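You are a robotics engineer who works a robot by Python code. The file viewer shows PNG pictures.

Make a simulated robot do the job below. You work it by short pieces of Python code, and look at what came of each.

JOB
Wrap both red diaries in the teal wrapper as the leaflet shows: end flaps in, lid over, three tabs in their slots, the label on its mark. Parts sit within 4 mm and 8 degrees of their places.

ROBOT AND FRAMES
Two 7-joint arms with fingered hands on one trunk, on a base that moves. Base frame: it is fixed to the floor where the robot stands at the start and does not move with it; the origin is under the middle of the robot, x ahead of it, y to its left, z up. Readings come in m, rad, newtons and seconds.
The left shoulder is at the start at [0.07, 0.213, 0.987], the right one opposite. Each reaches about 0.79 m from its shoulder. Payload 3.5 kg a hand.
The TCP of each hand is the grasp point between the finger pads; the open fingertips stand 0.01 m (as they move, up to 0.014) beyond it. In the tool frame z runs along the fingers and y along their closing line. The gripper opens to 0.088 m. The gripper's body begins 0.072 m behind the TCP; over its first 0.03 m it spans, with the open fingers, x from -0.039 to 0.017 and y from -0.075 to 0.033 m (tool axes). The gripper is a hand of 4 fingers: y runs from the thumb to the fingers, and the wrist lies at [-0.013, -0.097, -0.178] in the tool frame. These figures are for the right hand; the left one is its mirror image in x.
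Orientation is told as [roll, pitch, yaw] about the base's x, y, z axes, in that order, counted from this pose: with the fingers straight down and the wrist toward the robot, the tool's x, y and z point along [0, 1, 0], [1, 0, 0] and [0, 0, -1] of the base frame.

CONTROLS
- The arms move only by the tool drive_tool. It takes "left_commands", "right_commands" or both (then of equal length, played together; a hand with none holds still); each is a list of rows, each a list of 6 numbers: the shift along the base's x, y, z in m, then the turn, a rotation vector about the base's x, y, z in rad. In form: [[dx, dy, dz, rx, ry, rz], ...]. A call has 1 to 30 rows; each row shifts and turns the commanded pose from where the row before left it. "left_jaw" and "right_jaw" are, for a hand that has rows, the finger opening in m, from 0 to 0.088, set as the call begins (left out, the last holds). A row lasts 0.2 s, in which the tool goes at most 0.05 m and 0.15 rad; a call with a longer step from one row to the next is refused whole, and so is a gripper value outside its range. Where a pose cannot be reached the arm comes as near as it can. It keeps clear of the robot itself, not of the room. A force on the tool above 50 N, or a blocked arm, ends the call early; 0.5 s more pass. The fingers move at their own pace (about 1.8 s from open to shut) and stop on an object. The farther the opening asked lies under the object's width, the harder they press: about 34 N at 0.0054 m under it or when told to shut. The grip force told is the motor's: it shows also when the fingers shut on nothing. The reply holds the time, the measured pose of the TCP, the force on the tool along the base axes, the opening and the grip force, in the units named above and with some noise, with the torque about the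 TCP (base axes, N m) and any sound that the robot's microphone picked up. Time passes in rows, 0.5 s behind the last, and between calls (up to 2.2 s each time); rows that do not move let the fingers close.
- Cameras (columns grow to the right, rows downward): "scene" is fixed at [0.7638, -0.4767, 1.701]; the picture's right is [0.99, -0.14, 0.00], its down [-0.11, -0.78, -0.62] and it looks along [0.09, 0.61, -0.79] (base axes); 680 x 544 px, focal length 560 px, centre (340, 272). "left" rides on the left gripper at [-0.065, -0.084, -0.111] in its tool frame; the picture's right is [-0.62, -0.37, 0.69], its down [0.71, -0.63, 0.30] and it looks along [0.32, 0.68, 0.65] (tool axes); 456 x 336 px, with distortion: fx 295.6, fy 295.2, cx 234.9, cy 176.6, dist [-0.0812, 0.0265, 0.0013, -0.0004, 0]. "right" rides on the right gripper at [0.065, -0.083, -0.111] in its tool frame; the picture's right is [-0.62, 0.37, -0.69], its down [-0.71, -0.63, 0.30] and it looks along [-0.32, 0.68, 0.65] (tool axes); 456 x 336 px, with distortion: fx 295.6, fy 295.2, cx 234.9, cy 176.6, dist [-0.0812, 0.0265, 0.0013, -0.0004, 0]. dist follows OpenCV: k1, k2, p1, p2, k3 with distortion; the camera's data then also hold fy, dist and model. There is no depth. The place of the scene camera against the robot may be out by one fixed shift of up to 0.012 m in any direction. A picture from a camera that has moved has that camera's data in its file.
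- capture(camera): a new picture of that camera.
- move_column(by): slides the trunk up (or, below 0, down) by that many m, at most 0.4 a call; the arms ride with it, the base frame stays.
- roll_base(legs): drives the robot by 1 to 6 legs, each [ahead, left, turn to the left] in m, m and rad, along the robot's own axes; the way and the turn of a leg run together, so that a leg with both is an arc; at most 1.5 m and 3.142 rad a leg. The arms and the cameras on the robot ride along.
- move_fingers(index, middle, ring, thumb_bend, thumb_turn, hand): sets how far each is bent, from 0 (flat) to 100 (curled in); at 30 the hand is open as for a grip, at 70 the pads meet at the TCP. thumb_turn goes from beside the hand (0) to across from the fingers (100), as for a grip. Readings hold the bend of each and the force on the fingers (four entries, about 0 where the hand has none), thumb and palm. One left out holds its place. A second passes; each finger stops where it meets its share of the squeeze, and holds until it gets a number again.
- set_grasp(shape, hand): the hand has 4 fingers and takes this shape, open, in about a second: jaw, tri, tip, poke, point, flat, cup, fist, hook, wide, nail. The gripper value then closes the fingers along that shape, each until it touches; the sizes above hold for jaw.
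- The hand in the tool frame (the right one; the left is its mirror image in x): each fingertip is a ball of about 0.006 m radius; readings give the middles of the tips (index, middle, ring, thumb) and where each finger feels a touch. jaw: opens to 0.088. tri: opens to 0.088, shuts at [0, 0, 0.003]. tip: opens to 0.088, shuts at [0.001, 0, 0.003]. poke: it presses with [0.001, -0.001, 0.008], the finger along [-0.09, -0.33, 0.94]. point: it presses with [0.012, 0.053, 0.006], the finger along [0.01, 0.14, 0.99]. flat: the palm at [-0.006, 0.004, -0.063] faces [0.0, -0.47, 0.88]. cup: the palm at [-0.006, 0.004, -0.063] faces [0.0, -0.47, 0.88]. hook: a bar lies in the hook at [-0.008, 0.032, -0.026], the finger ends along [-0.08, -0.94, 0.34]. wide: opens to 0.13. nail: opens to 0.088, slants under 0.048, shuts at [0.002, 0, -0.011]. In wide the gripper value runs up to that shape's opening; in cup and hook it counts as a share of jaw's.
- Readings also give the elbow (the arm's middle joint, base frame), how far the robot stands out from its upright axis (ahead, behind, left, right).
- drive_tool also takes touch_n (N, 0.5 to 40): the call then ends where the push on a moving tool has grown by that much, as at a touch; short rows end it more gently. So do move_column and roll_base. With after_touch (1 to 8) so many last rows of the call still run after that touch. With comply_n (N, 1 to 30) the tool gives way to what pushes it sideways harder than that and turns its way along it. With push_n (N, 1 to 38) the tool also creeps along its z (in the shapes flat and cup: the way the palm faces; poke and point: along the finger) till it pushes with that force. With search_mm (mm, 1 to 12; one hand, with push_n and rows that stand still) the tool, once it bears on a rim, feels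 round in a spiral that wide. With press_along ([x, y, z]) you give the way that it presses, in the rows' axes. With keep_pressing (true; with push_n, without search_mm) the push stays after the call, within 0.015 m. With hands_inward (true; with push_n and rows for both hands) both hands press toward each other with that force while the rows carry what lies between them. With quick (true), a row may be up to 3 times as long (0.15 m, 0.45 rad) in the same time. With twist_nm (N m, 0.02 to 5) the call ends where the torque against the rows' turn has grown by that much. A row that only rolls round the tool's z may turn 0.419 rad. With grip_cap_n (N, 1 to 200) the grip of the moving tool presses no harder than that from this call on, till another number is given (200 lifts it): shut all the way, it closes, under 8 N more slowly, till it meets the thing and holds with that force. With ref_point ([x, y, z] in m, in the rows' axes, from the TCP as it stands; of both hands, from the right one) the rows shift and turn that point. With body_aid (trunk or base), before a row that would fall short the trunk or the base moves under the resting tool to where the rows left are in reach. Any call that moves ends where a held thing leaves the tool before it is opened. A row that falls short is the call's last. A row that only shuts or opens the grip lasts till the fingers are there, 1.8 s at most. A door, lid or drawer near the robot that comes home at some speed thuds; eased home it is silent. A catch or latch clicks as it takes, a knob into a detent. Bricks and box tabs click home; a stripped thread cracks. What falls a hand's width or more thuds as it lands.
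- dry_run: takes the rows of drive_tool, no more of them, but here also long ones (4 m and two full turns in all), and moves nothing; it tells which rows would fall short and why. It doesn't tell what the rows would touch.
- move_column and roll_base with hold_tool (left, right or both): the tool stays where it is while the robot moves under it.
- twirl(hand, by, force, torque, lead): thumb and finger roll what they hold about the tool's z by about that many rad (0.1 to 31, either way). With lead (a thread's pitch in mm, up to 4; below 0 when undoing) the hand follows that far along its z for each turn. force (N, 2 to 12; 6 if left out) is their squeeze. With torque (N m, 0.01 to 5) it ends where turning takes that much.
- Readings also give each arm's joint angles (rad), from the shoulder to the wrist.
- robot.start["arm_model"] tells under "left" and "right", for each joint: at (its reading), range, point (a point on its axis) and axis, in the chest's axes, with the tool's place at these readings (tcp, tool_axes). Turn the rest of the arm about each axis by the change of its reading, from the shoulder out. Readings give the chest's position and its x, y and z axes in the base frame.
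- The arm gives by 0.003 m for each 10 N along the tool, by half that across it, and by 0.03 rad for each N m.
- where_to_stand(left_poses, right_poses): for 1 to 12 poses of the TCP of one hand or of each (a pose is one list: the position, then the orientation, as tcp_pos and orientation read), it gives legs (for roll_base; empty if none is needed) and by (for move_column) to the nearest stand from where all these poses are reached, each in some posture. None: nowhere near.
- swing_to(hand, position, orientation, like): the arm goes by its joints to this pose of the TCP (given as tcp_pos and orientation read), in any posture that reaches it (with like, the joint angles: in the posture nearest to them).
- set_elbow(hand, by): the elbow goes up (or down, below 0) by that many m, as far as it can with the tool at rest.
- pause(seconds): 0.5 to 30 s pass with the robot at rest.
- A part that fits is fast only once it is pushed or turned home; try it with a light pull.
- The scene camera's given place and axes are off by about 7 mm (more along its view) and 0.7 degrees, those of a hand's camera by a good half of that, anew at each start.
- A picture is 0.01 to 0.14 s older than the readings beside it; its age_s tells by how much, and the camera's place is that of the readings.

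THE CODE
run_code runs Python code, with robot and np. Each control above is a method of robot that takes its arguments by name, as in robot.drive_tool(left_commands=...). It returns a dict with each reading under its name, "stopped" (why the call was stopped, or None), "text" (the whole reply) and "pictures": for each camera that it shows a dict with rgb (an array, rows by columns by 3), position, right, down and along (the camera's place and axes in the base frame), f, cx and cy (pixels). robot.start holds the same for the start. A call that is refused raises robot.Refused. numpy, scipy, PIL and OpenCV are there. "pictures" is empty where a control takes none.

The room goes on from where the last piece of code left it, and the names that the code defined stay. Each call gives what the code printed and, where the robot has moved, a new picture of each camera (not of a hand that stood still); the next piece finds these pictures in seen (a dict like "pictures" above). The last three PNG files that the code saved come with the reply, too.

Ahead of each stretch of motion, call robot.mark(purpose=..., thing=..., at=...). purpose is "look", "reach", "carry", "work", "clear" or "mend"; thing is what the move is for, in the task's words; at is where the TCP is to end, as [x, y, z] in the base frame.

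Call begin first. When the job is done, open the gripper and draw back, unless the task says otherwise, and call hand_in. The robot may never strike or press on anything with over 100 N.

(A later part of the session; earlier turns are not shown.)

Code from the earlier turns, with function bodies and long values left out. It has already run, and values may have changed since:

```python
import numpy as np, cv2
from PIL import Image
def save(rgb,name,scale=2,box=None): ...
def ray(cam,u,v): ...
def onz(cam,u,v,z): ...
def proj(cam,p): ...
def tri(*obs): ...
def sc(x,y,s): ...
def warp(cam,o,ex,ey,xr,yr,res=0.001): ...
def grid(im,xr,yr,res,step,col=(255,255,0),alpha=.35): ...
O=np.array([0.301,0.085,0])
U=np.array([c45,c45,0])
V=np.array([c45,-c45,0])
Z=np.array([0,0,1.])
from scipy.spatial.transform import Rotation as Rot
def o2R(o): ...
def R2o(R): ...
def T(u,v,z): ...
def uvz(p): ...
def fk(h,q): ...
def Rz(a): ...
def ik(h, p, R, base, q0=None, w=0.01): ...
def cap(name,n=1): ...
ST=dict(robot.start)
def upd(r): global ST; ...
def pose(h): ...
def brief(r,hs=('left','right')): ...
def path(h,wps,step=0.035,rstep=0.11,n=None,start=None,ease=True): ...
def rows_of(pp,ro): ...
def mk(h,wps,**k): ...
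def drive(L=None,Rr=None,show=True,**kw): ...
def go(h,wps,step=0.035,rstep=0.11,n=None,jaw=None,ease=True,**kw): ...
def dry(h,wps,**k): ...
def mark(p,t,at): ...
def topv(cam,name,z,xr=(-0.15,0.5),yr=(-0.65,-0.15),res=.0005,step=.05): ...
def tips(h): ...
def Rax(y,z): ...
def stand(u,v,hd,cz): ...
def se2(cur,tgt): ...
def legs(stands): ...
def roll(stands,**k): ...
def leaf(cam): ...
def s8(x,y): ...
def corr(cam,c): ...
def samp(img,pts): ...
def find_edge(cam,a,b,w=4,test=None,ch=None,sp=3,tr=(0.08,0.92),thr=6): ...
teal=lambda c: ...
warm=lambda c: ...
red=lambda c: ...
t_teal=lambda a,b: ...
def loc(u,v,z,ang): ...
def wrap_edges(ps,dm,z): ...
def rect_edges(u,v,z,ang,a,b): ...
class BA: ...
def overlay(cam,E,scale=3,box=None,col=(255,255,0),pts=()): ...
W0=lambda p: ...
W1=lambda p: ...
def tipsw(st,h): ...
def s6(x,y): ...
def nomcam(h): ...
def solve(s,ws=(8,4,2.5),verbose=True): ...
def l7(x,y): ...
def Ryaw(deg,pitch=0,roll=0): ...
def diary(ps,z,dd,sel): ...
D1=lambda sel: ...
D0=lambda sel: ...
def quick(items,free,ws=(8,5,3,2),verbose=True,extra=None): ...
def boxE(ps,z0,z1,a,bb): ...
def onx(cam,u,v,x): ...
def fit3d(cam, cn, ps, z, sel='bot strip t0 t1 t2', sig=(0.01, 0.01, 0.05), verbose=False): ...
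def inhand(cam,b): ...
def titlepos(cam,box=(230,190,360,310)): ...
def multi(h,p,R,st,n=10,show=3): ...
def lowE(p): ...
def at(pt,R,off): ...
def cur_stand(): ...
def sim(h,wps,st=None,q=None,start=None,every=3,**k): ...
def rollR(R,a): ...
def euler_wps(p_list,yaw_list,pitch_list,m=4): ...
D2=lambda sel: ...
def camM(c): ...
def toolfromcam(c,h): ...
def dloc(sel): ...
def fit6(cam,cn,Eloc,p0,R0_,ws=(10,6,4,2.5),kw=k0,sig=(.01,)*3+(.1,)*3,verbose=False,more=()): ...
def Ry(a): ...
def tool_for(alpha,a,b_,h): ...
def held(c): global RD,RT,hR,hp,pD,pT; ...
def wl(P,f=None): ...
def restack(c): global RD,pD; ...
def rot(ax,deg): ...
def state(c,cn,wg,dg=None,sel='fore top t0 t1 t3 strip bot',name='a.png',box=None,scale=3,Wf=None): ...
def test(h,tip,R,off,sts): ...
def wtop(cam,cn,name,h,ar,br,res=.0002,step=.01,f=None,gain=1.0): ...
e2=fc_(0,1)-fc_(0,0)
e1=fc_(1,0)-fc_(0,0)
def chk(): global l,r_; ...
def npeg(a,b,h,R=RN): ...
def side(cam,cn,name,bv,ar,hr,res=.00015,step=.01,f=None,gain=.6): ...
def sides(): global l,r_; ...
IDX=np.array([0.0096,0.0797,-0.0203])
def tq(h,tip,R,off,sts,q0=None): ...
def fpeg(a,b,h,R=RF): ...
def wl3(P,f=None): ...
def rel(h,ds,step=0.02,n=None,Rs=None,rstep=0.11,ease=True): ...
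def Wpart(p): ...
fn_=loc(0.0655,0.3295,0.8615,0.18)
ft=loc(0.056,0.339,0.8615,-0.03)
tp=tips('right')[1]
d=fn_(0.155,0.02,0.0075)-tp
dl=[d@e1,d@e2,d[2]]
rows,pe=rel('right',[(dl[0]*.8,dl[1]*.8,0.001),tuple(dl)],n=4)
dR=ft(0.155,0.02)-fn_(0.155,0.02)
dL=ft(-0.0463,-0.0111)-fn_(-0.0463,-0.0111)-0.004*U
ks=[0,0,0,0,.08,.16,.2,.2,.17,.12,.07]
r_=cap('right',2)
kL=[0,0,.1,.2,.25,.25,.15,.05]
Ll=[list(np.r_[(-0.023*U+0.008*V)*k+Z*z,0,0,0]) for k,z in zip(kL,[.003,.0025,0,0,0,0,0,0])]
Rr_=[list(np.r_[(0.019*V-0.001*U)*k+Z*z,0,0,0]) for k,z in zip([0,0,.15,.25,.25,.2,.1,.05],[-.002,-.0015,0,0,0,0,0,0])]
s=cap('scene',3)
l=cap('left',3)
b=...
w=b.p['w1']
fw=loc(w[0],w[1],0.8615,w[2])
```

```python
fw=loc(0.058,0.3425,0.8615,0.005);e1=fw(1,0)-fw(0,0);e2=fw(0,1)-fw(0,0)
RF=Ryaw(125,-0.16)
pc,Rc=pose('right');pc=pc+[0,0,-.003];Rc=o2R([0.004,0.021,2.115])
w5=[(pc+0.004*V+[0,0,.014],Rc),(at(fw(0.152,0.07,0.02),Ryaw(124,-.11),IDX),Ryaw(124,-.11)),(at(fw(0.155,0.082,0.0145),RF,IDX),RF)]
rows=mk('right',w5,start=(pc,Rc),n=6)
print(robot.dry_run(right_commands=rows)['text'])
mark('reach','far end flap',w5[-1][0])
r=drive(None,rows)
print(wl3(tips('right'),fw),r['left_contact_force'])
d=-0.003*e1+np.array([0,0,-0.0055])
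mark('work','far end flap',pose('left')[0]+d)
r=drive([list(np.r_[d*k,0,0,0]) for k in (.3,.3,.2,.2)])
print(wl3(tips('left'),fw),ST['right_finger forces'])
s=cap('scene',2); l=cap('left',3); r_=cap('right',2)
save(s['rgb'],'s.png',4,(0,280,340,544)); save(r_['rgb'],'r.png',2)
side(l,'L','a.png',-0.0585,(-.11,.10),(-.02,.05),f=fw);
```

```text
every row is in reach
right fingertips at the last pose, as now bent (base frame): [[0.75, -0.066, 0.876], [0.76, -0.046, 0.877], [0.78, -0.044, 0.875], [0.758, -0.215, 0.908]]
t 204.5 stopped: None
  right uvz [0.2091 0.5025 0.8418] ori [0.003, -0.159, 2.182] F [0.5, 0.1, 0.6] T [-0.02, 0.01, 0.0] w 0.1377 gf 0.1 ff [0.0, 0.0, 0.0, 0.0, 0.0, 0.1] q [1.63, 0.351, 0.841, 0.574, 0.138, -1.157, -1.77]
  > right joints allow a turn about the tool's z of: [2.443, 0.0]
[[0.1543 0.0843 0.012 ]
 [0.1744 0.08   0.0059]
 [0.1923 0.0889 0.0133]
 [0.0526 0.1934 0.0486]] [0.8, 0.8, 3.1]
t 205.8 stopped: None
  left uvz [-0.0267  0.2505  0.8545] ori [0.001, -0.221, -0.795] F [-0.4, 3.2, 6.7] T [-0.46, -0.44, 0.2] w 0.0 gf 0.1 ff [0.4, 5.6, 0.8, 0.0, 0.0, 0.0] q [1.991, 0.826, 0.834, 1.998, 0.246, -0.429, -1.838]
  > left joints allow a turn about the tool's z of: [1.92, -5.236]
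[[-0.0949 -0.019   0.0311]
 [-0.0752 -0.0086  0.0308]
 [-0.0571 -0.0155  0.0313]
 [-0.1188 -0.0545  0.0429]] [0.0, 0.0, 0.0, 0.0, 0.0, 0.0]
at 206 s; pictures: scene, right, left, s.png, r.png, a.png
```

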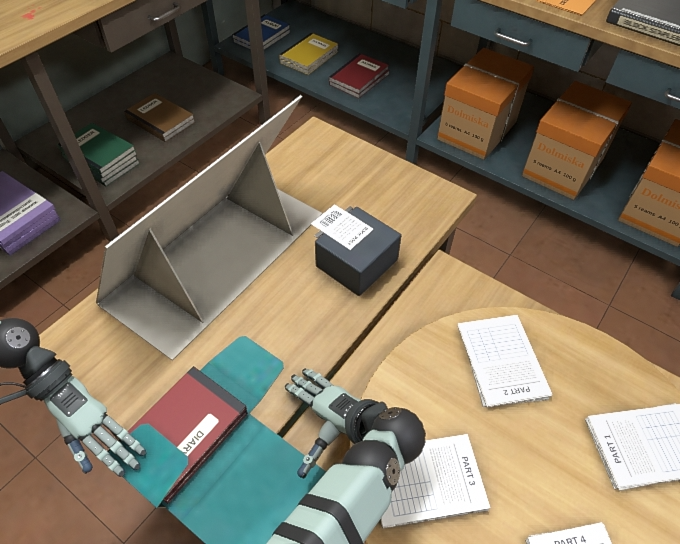

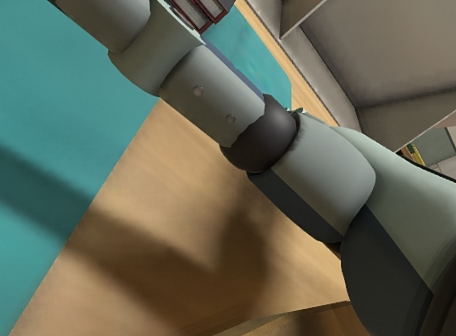

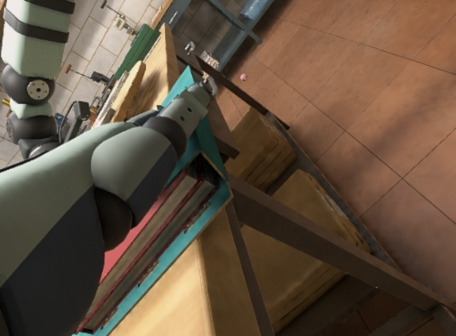

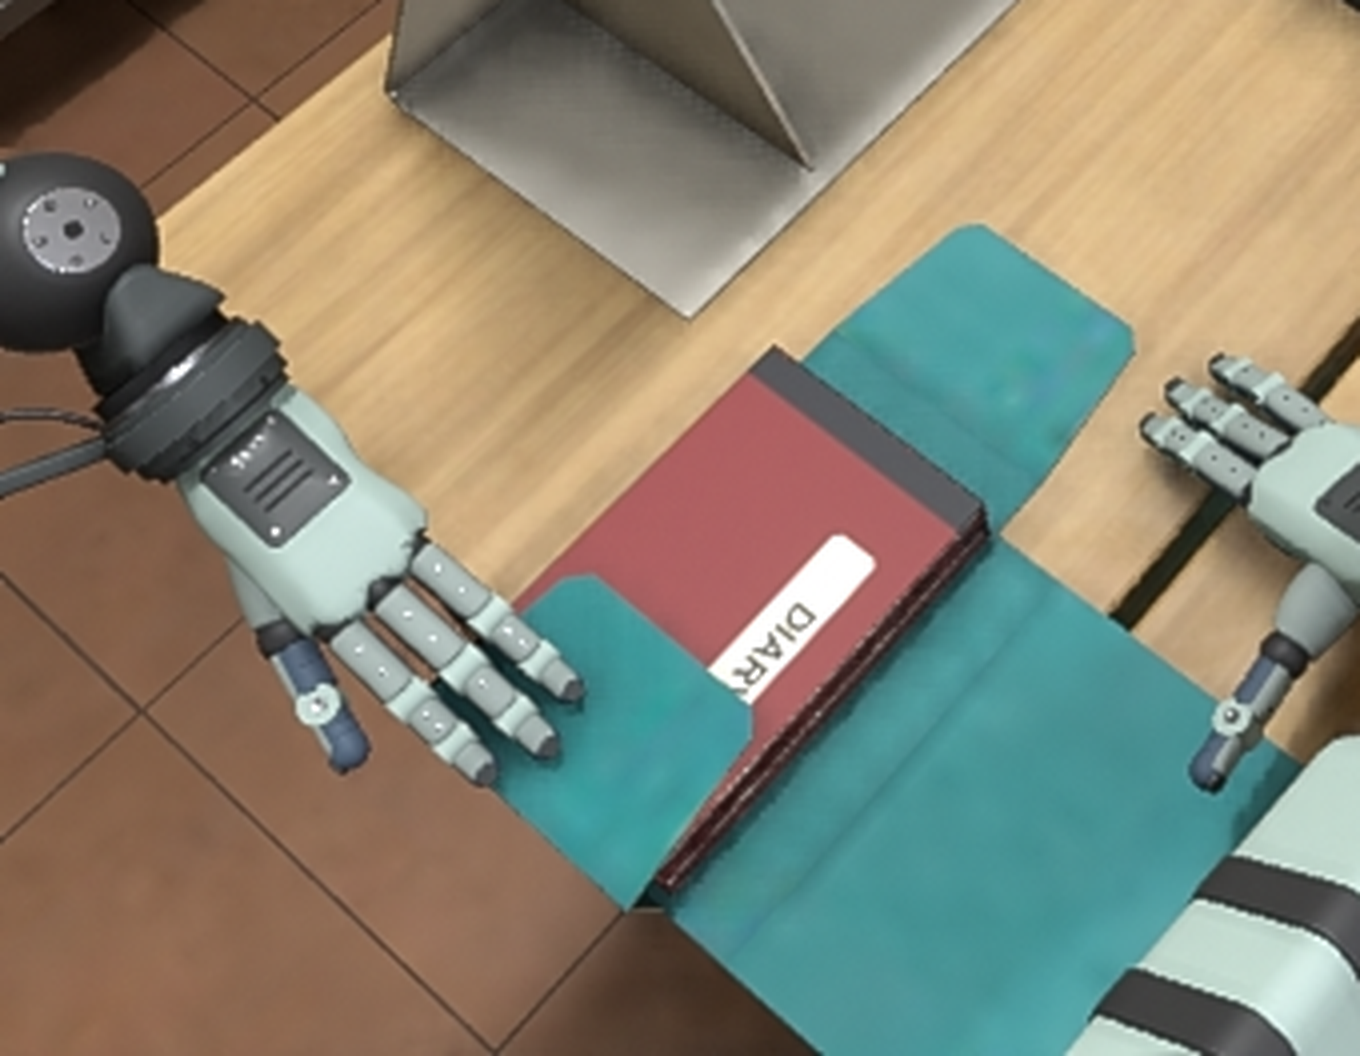

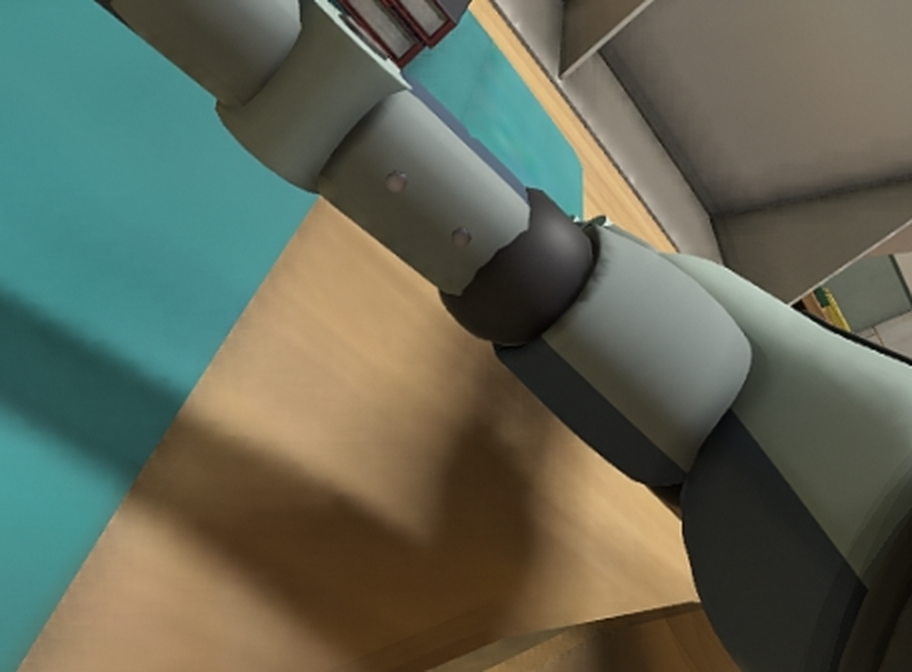

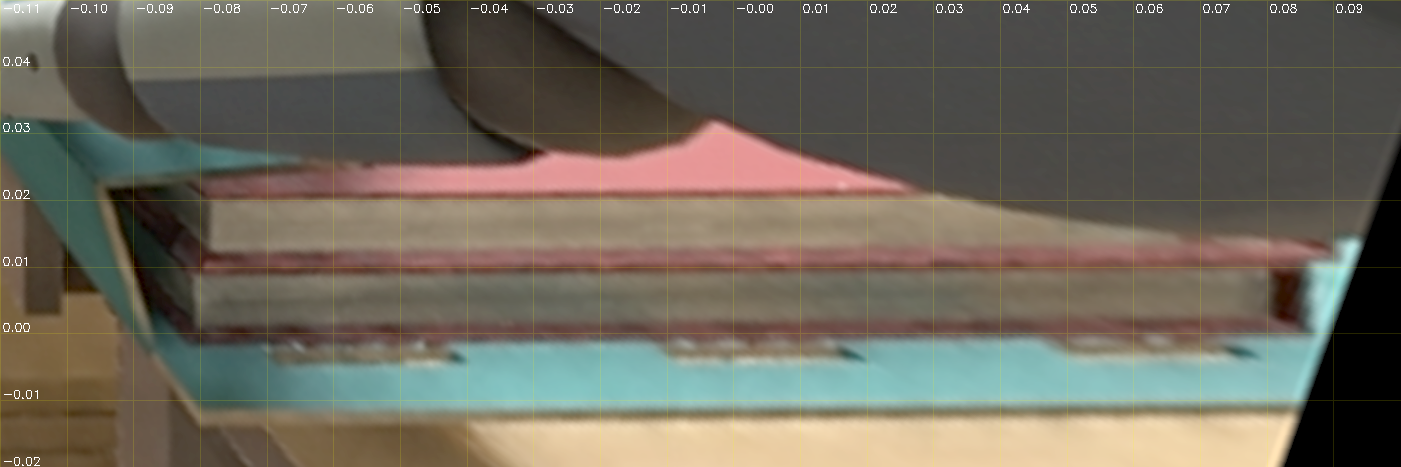

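```python
d=-0.0035*e1+np.array([0,0,-0.003])
mark('work','far end flap',pose('left')[0]+d)
r=drive([list(np.r_[d*k,0,0,0]) for k in (.25,.25,.25,.25)])
print(wl3(tips('left'),fw),ST['right_finger forces'])
s=cap('scene',2); l=cap('left',3); r_=cap('right',2)
save(s['rgb'],'s.png',4,(0,280,340,544)); save(r_['rgb'],'r.png',2)
side(l,'L','a.png',-0.0585,(-.11,.10),(-.02,.05),f=fw);
```

```text
t 207.1 stopped: None
  left uvz [-0.0294  0.2514  0.8499] ori [0.004, -0.228, -0.798] F [-0.7, 1.6, 7.3] T [-0.47, -0.52, 0.09] w 0.0804 gf 0.1 ff [0.0, 6.0, 1.2, 0.0, 0.0, 0.0] q [1.983, 0.831, 0.829, 2.009, 0.236, -0.417, -1.848]
  > left joints allow a turn about the tool's z of: [1.92, -5.236]
[[-0.0986 -0.0178  0.0258]
 [-0.0795 -0.0072  0.0253]
 [-0.0617 -0.0144  0.0285]
 [-0.1218 -0.054   0.0385]] [0.0, 0.0, 0.0, 0.0, 0.1, 0.0]
at 207 s; pictures: scene, left, s.png, r.png, a.png
```

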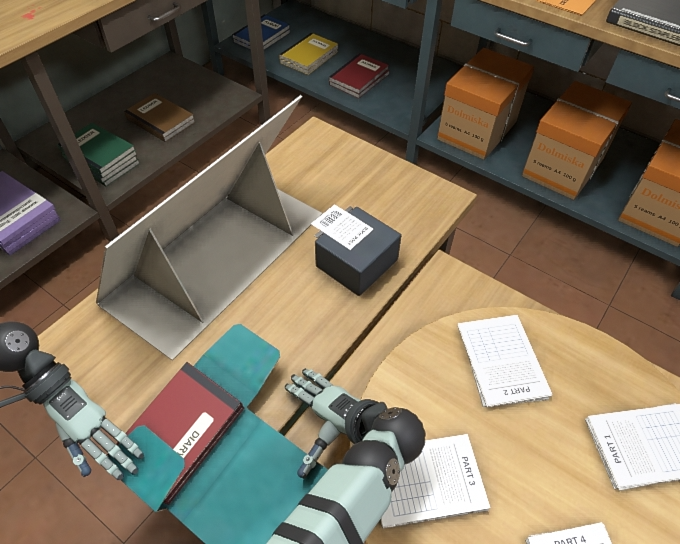

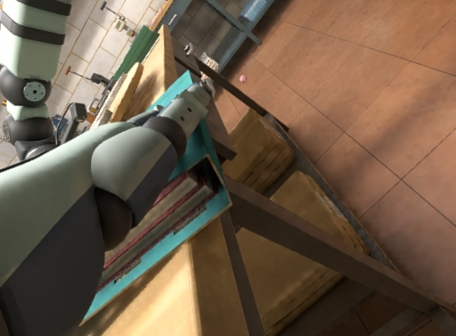

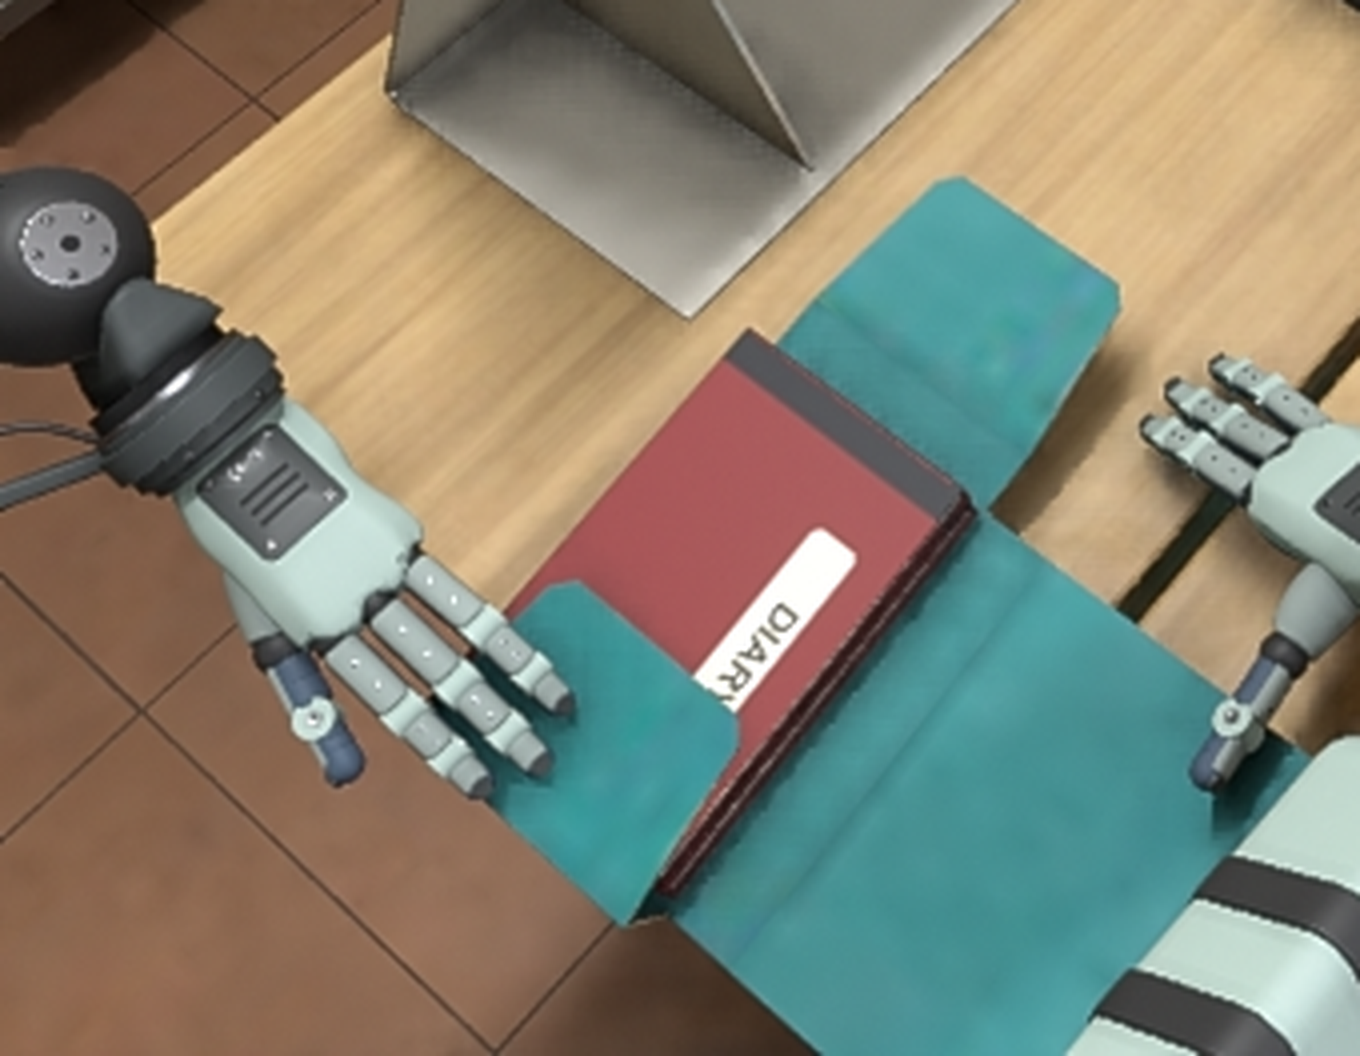

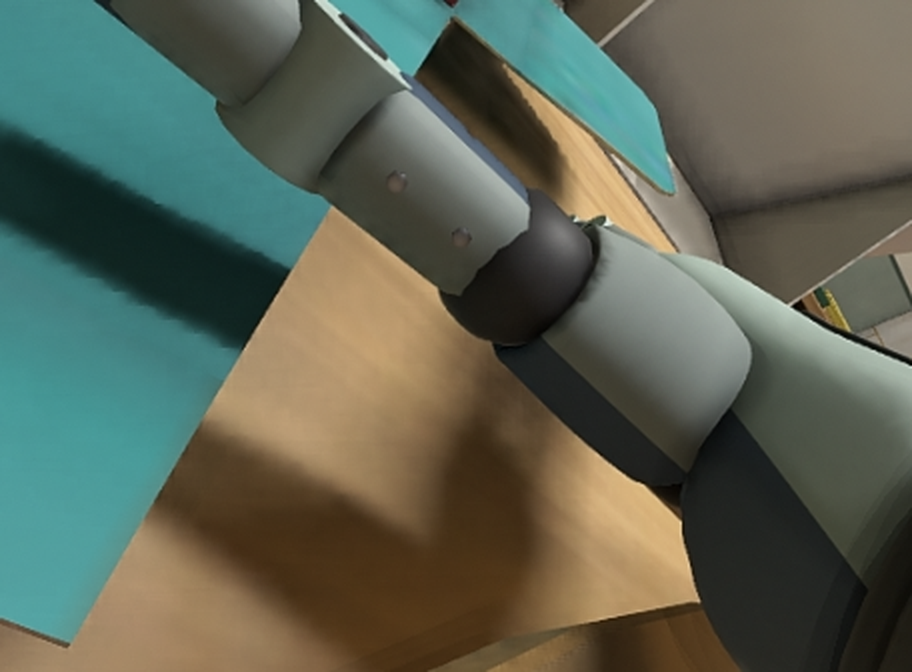

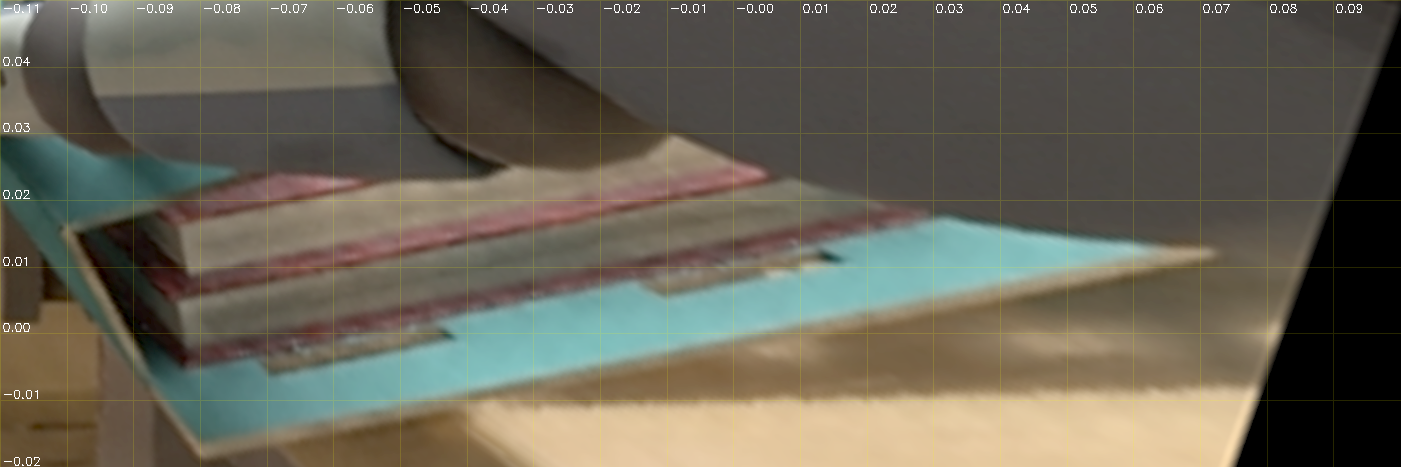

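```python
R1,_=rel('right',[(0.0,-0.076,0.002)],n=5)
p0,R0_=pose('right');p1=p0-0.076*e2+0.002*Z
arcp=[(0.153,0.018),(0.1495,0.025),(0.137,0.038),(0.122,0.048),(0.1055,0.054)]
w6=[(p1+(a-0.154)*e1+(h-0.014)*Z,R0_) for a,h in arcp]
R2=mk('right',w6,start=(p1,R0_),n=8)
Rr_=R1+[[0.]*6]*2+R2
Ll=[[0.]*6]*5+[list(np.r_[x*e1+z*Z,0,0,0]) for x,z in [(.002,.002),(.0015,.002),(.001,.002),(0,.001),(0,0),(.001,0),(.0015,0),(.0015,0),(.0015,0),(.001,0)]]
print(robot.dry_run(right_commands=Rr_)['text'])
mark('work','far end flap',w6[-1][0])
r=drive(Ll,Rr_)
print(wl3(tips('left'),fw),wl3(tips('right'),fw),r.get('right_touch'))
s=cap('scene',2); l=cap('left',3); r_=cap('right',2)
save(s['rgb'],'s.png',4,(0,280,340,544)); save(r_['rgb'],'r.png',2)
side(l,'L','a.png',-0.0585,(-.11,.10),(-.02,.05),f=fw);
```

```text
every row is in reach
right fingertips at the last pose, as now bent (base frame): [[0.664, -0.047, 0.916], [0.675, -0.03, 0.911], [0.694, -0.024, 0.916], [0.67, -0.196, 0.951]]
t 210.9 stopped: None
  left uvz [-0.0233  0.2507  0.8556] ori [0.003, -0.211, -0.817] F [-5.1, -3.5, 4.3] T [-0.03, -0.41, -0.36] w 0.0804 gf 0.0 ff [0.0, 0.9, 4.8, 0.0, 0.1, 0.1] q [1.995, 0.803, 0.831, 1.972, 0.25, -0.456, -1.845]
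  right uvz [0.1597 0.4271 0.882 ] ori [0.006, -0.159, 2.177] F [1.3, -0.2, -0.6] T [-0.04, 0.04, -0.06] w 0.1383 gf 1.4 ff [1.8, 0.1, 0.0, 0.0, 0.0, 0.1] q [1.852, 0.475, 0.935, 1.162, 0.3, -0.791, -1.726]
  > left joints allow a turn about the tool's z of: [1.92, -5.236]
  > right joints allow a turn about the tool's z of: [2.618, -0.698]
[[-0.094  -0.0181  0.0303]
 [-0.0745 -0.011   0.0242]
 [-0.0594 -0.0144  0.0322]
 [-0.1164 -0.0545  0.0435]] [[0.1057 0.0087 0.0522]
 [0.1255 0.0031 0.0496]
 [0.1437 0.0134 0.0534]
 [0.0036 0.1173 0.0891]] [[0.0138, 0.037, -0.0639], None, None, None]
at 211 s; pictures: scene, right, left, s.png, r.png, a.png
```

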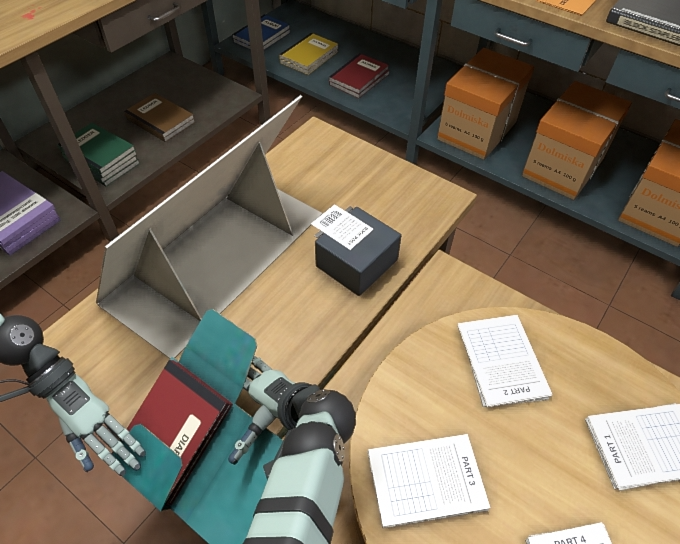

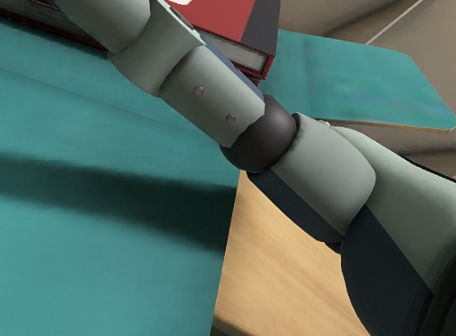

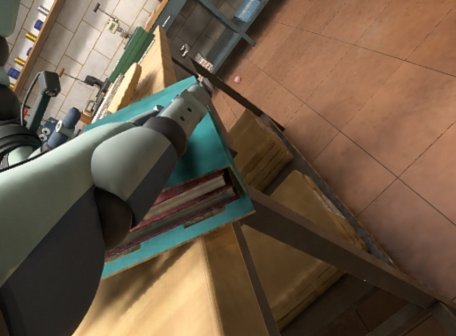

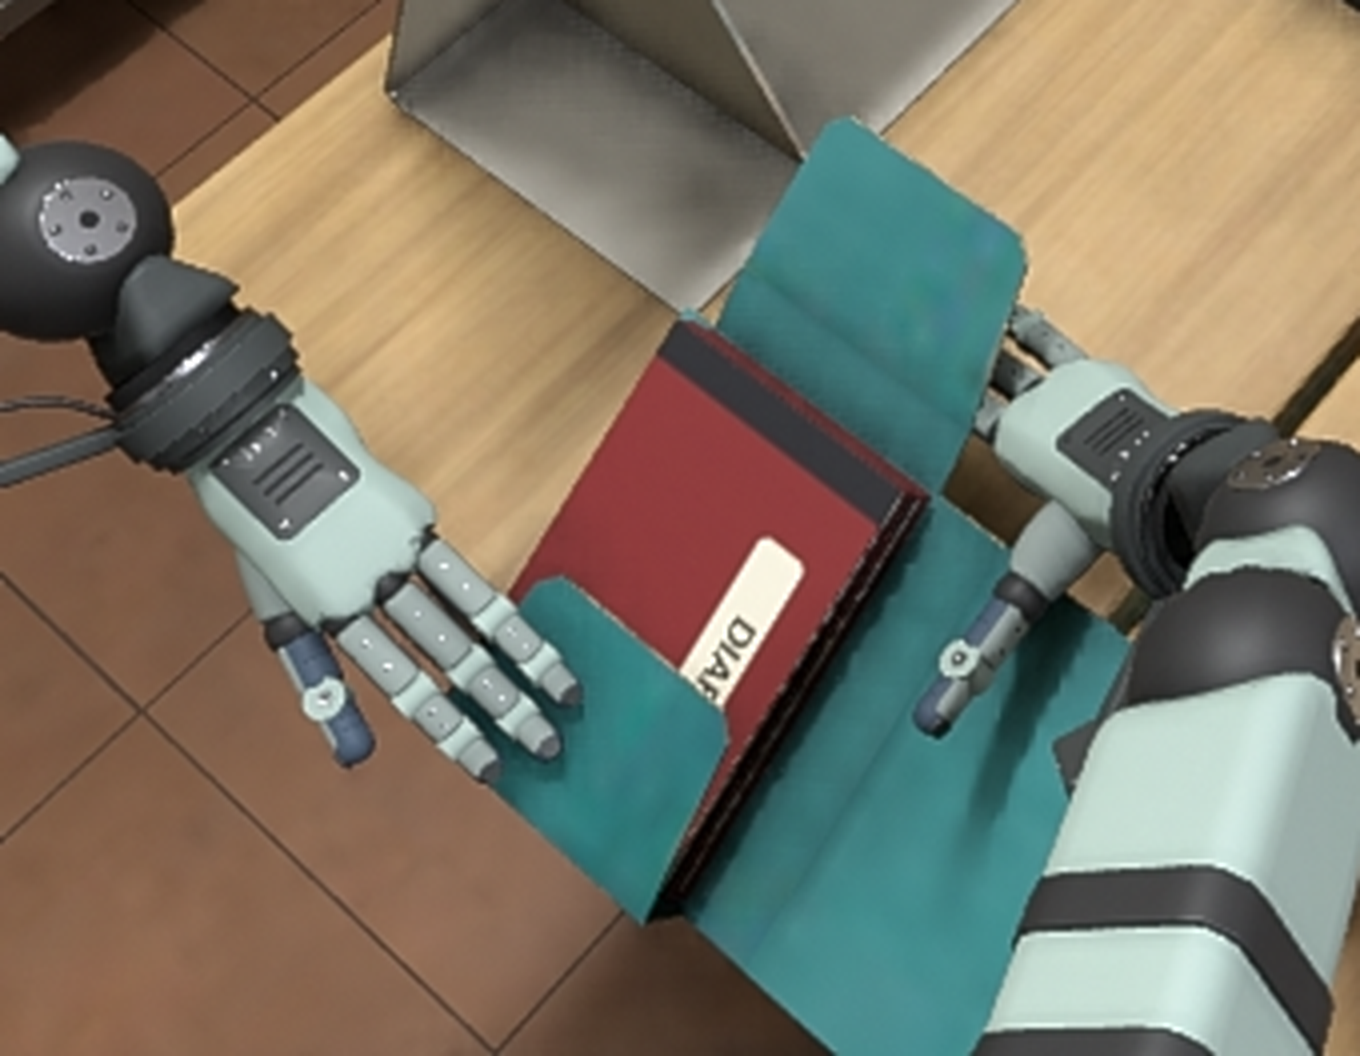

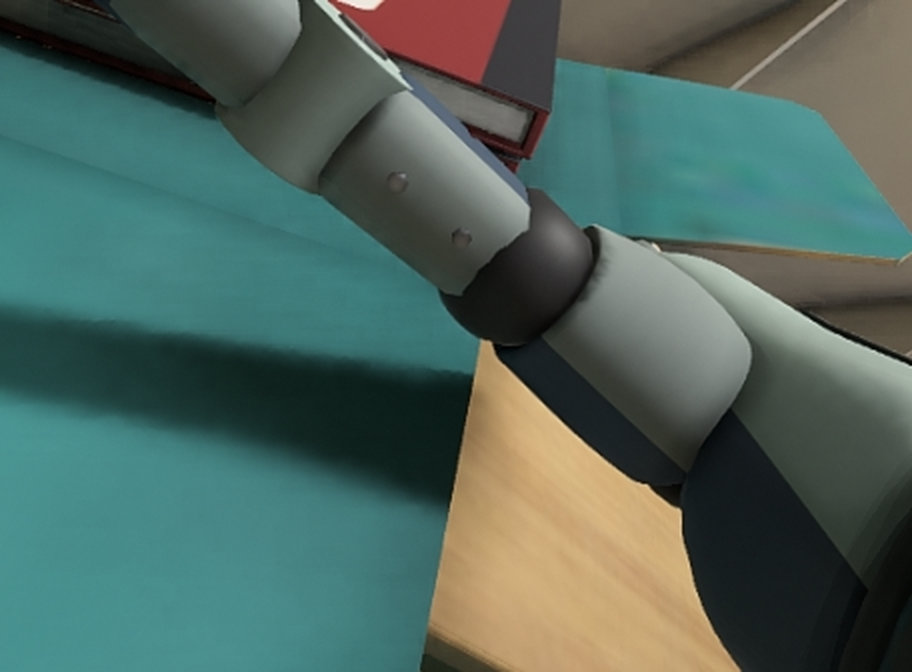

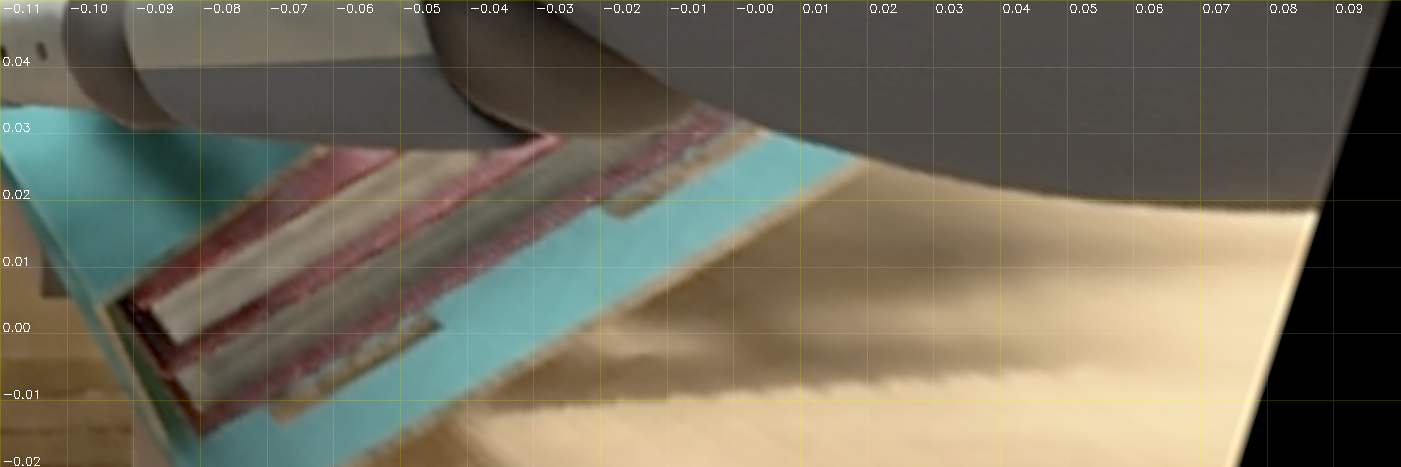

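```python
pL,RLm=pose('left');ringL=np.array([0.0267,0.0821,-0.0213])
tipL=pL+RLm@ringL
Rl2=Rot.from_rotvec(-e2*np.radians(10)).as_matrix()@RLm
n=12
Ll=mk('left',[(at(tipL+0.012*e1-0.0005*Z,Rl2,ringL),Rl2)],n=n)
Rr_,pe=rel('right',[(0.026,0,-0.006),(0.046,0,-0.026)],n=n)
mark('mend','teal wrapper',pe)
r=drive(Ll,Rr_)
print(wl3(tips('left'),fw),wl3(tips('right'),fw),r.get('right_touch'),r.get('left_touch'))
s=cap('scene',2); l=cap('left',3); r_=cap('right',2)
save(s['rgb'],'s.png',4,(0,280,340,544)); save(r_['rgb'],'r.png',2)
side(l,'L','a.png',-0.0585,(-.11,.12),(-.02,.05),f=fw);
```

```text
t 213.8 stopped: None
  left uvz [-0.0145  0.25    0.86  ] ori [-0.178, -0.212, -0.765] F [-0.6, -0.7, 2.8] T [-0.16, -0.33, -0.02] w 0.0804 gf 0.0 ff [0.0, 0.3, 3.8, 0.0, 0.0, 0.1] q [1.96, 0.74, 0.859, 1.826, 0.264, -0.644, -1.714]
  right uvz [0.2056 0.4265 0.8567] ori [0.003, -0.157, 2.181] F [-0.1, 0.9, -0.8] T [-0.01, 0.02, -0.04] w 0.1375 gf 1.3 ff [0.8, 0.0, 0.0, 0.1, 0.0, 0.0] q [1.691, 0.281, 0.901, 0.721, 0.222, -0.995, -1.726]
  > left joints allow a turn about the tool's z of: [2.269, -3.84]
  > right joints allow a turn about the tool's z of: [2.269, -0.175]
[[-0.0775 -0.0187  0.0363]
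 [-0.0588 -0.0094  0.0322]
 [-0.0395 -0.0172  0.0304]
 [-0.0978 -0.0548  0.0533]] [[0.1513 0.0082 0.0267]
 [0.171  0.0025 0.0241]
 [0.1893 0.0128 0.0281]
 [0.0511 0.1156 0.0626]] [[0.0149, 0.0446, -0.0577], None, None, None] [None, None, [0.0286, 0.0808, -0.0159], None]
at 214 s; pictures: scene, right, left, s.png, r.png, a.png
```

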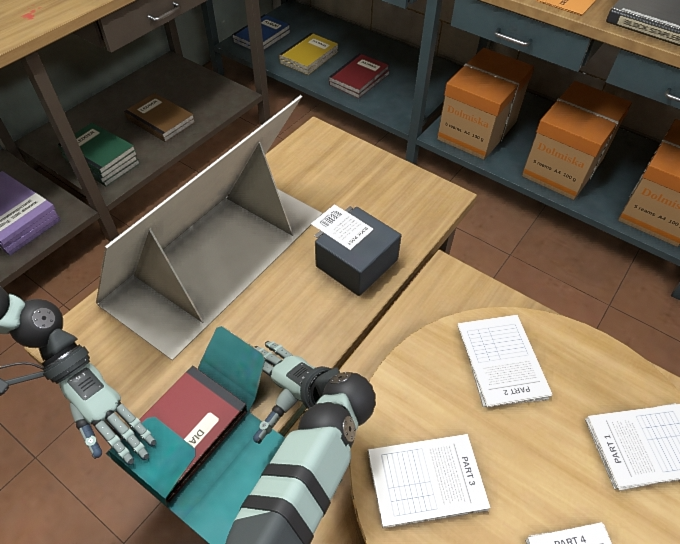

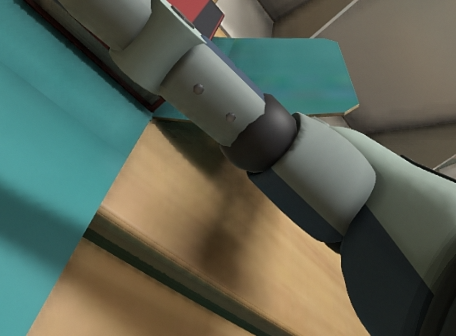

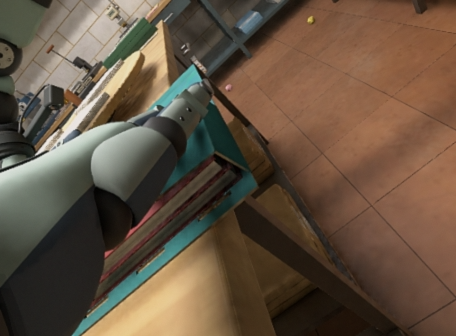

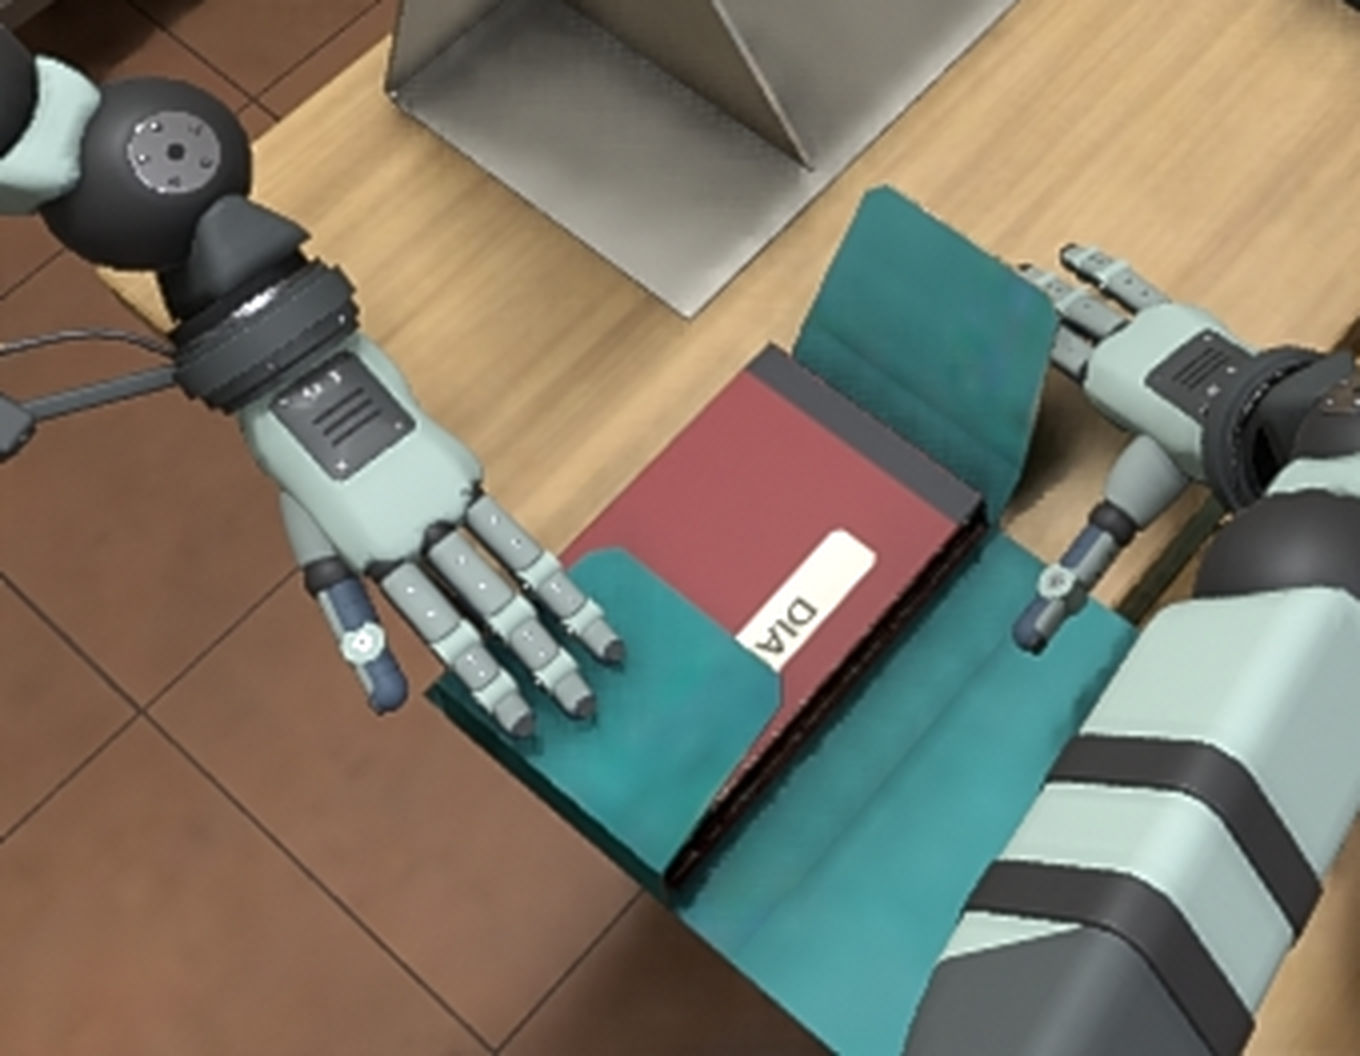

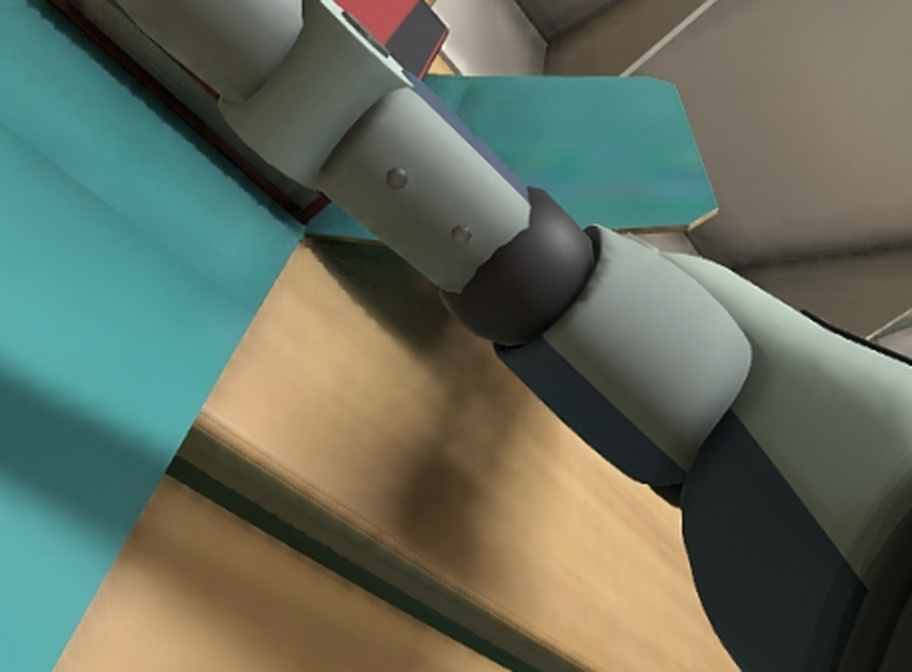

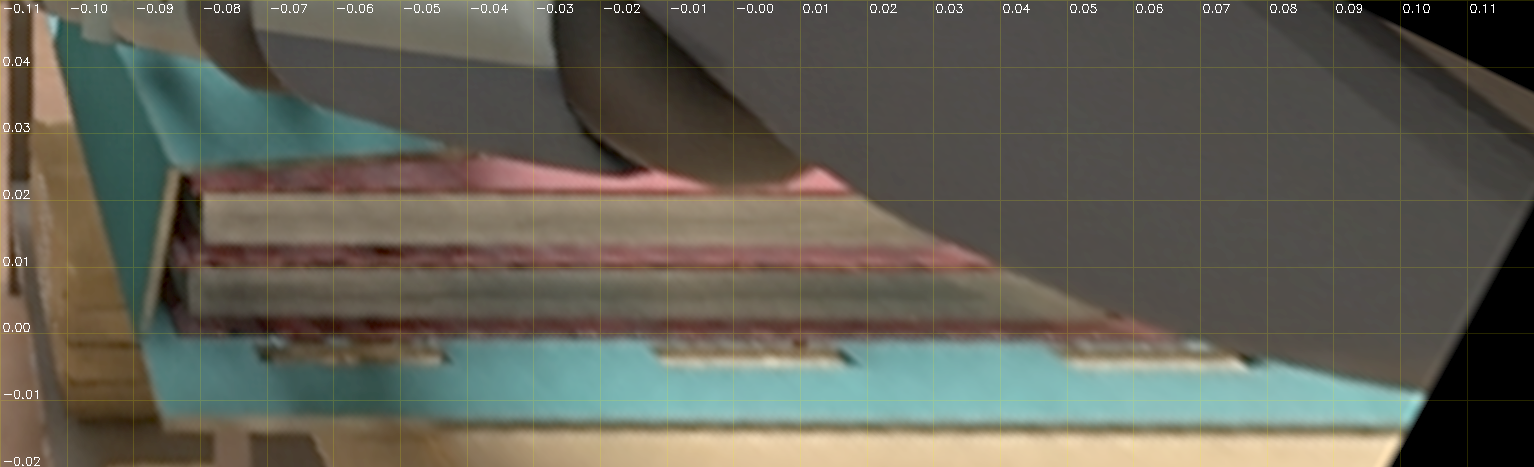

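```python
arcp=[(0.137,0.040),(0.122,0.050),(0.1055,0.056),(0.088,0.060),(0.071,0.058),(0.059,0.050)]
Rr_,pe=rel('right',[(a-0.1513,0,h-0.0267) for a,h in arcp],n=10)
mark('work','far end flap',pe)
r=drive(None,Rr_)
print(wl3(tips('left'),fw),wl3(tips('right'),fw),r.get('right_touch'),r['left_contact_force'])
s=cap('scene',2); l=cap('left',3); r_=cap('right',3)
save(s['rgb'],'s.png',4,(0,280,340,544)); save(r_['rgb'],'r.png',2)
A=side(l,'L',None,-0.0585,(-.10,.10),(-.01,.06),f=fw);B=side(r_,'R',None,0.057,(-.10,.10),(-.01,.06),f=fw)
Image.fromarray(np.vstack([A,B])).save('a.png')
```

```text
t 216.3 stopped: None
  right uvz [0.1126 0.4281 0.8805] ori [0.004, -0.161, 2.175] F [1.8, 1.4, 1.1] T [0.0, 0.13, -0.15] w 0.1395 gf 1.2 ff [2.2, 0.0, 0.0, 0.0, 0.0, 0.1] q [1.941, 0.604, 0.895, 1.47, 0.276, -0.63, -1.688]
  > right joints allow a turn about the tool's z of: [2.967, -2.967]
[[-0.0777 -0.0184  0.037 ]
 [-0.0593 -0.0082  0.0297]
 [-0.042  -0.0164  0.0306]
 [-0.0979 -0.0546  0.054 ]] [[ 0.0608  0.0088  0.053 ]
 [ 0.0785  0.0039  0.0483]
 [ 0.0967  0.0143  0.0521]
 [-0.0428  0.117   0.0872]] [[0.0097, 0.0799, -0.0174], None, None, None] [-1.5, -0.7, 5.4]
at 216 s; pictures: scene, right, s.png, r.png, a.png
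```

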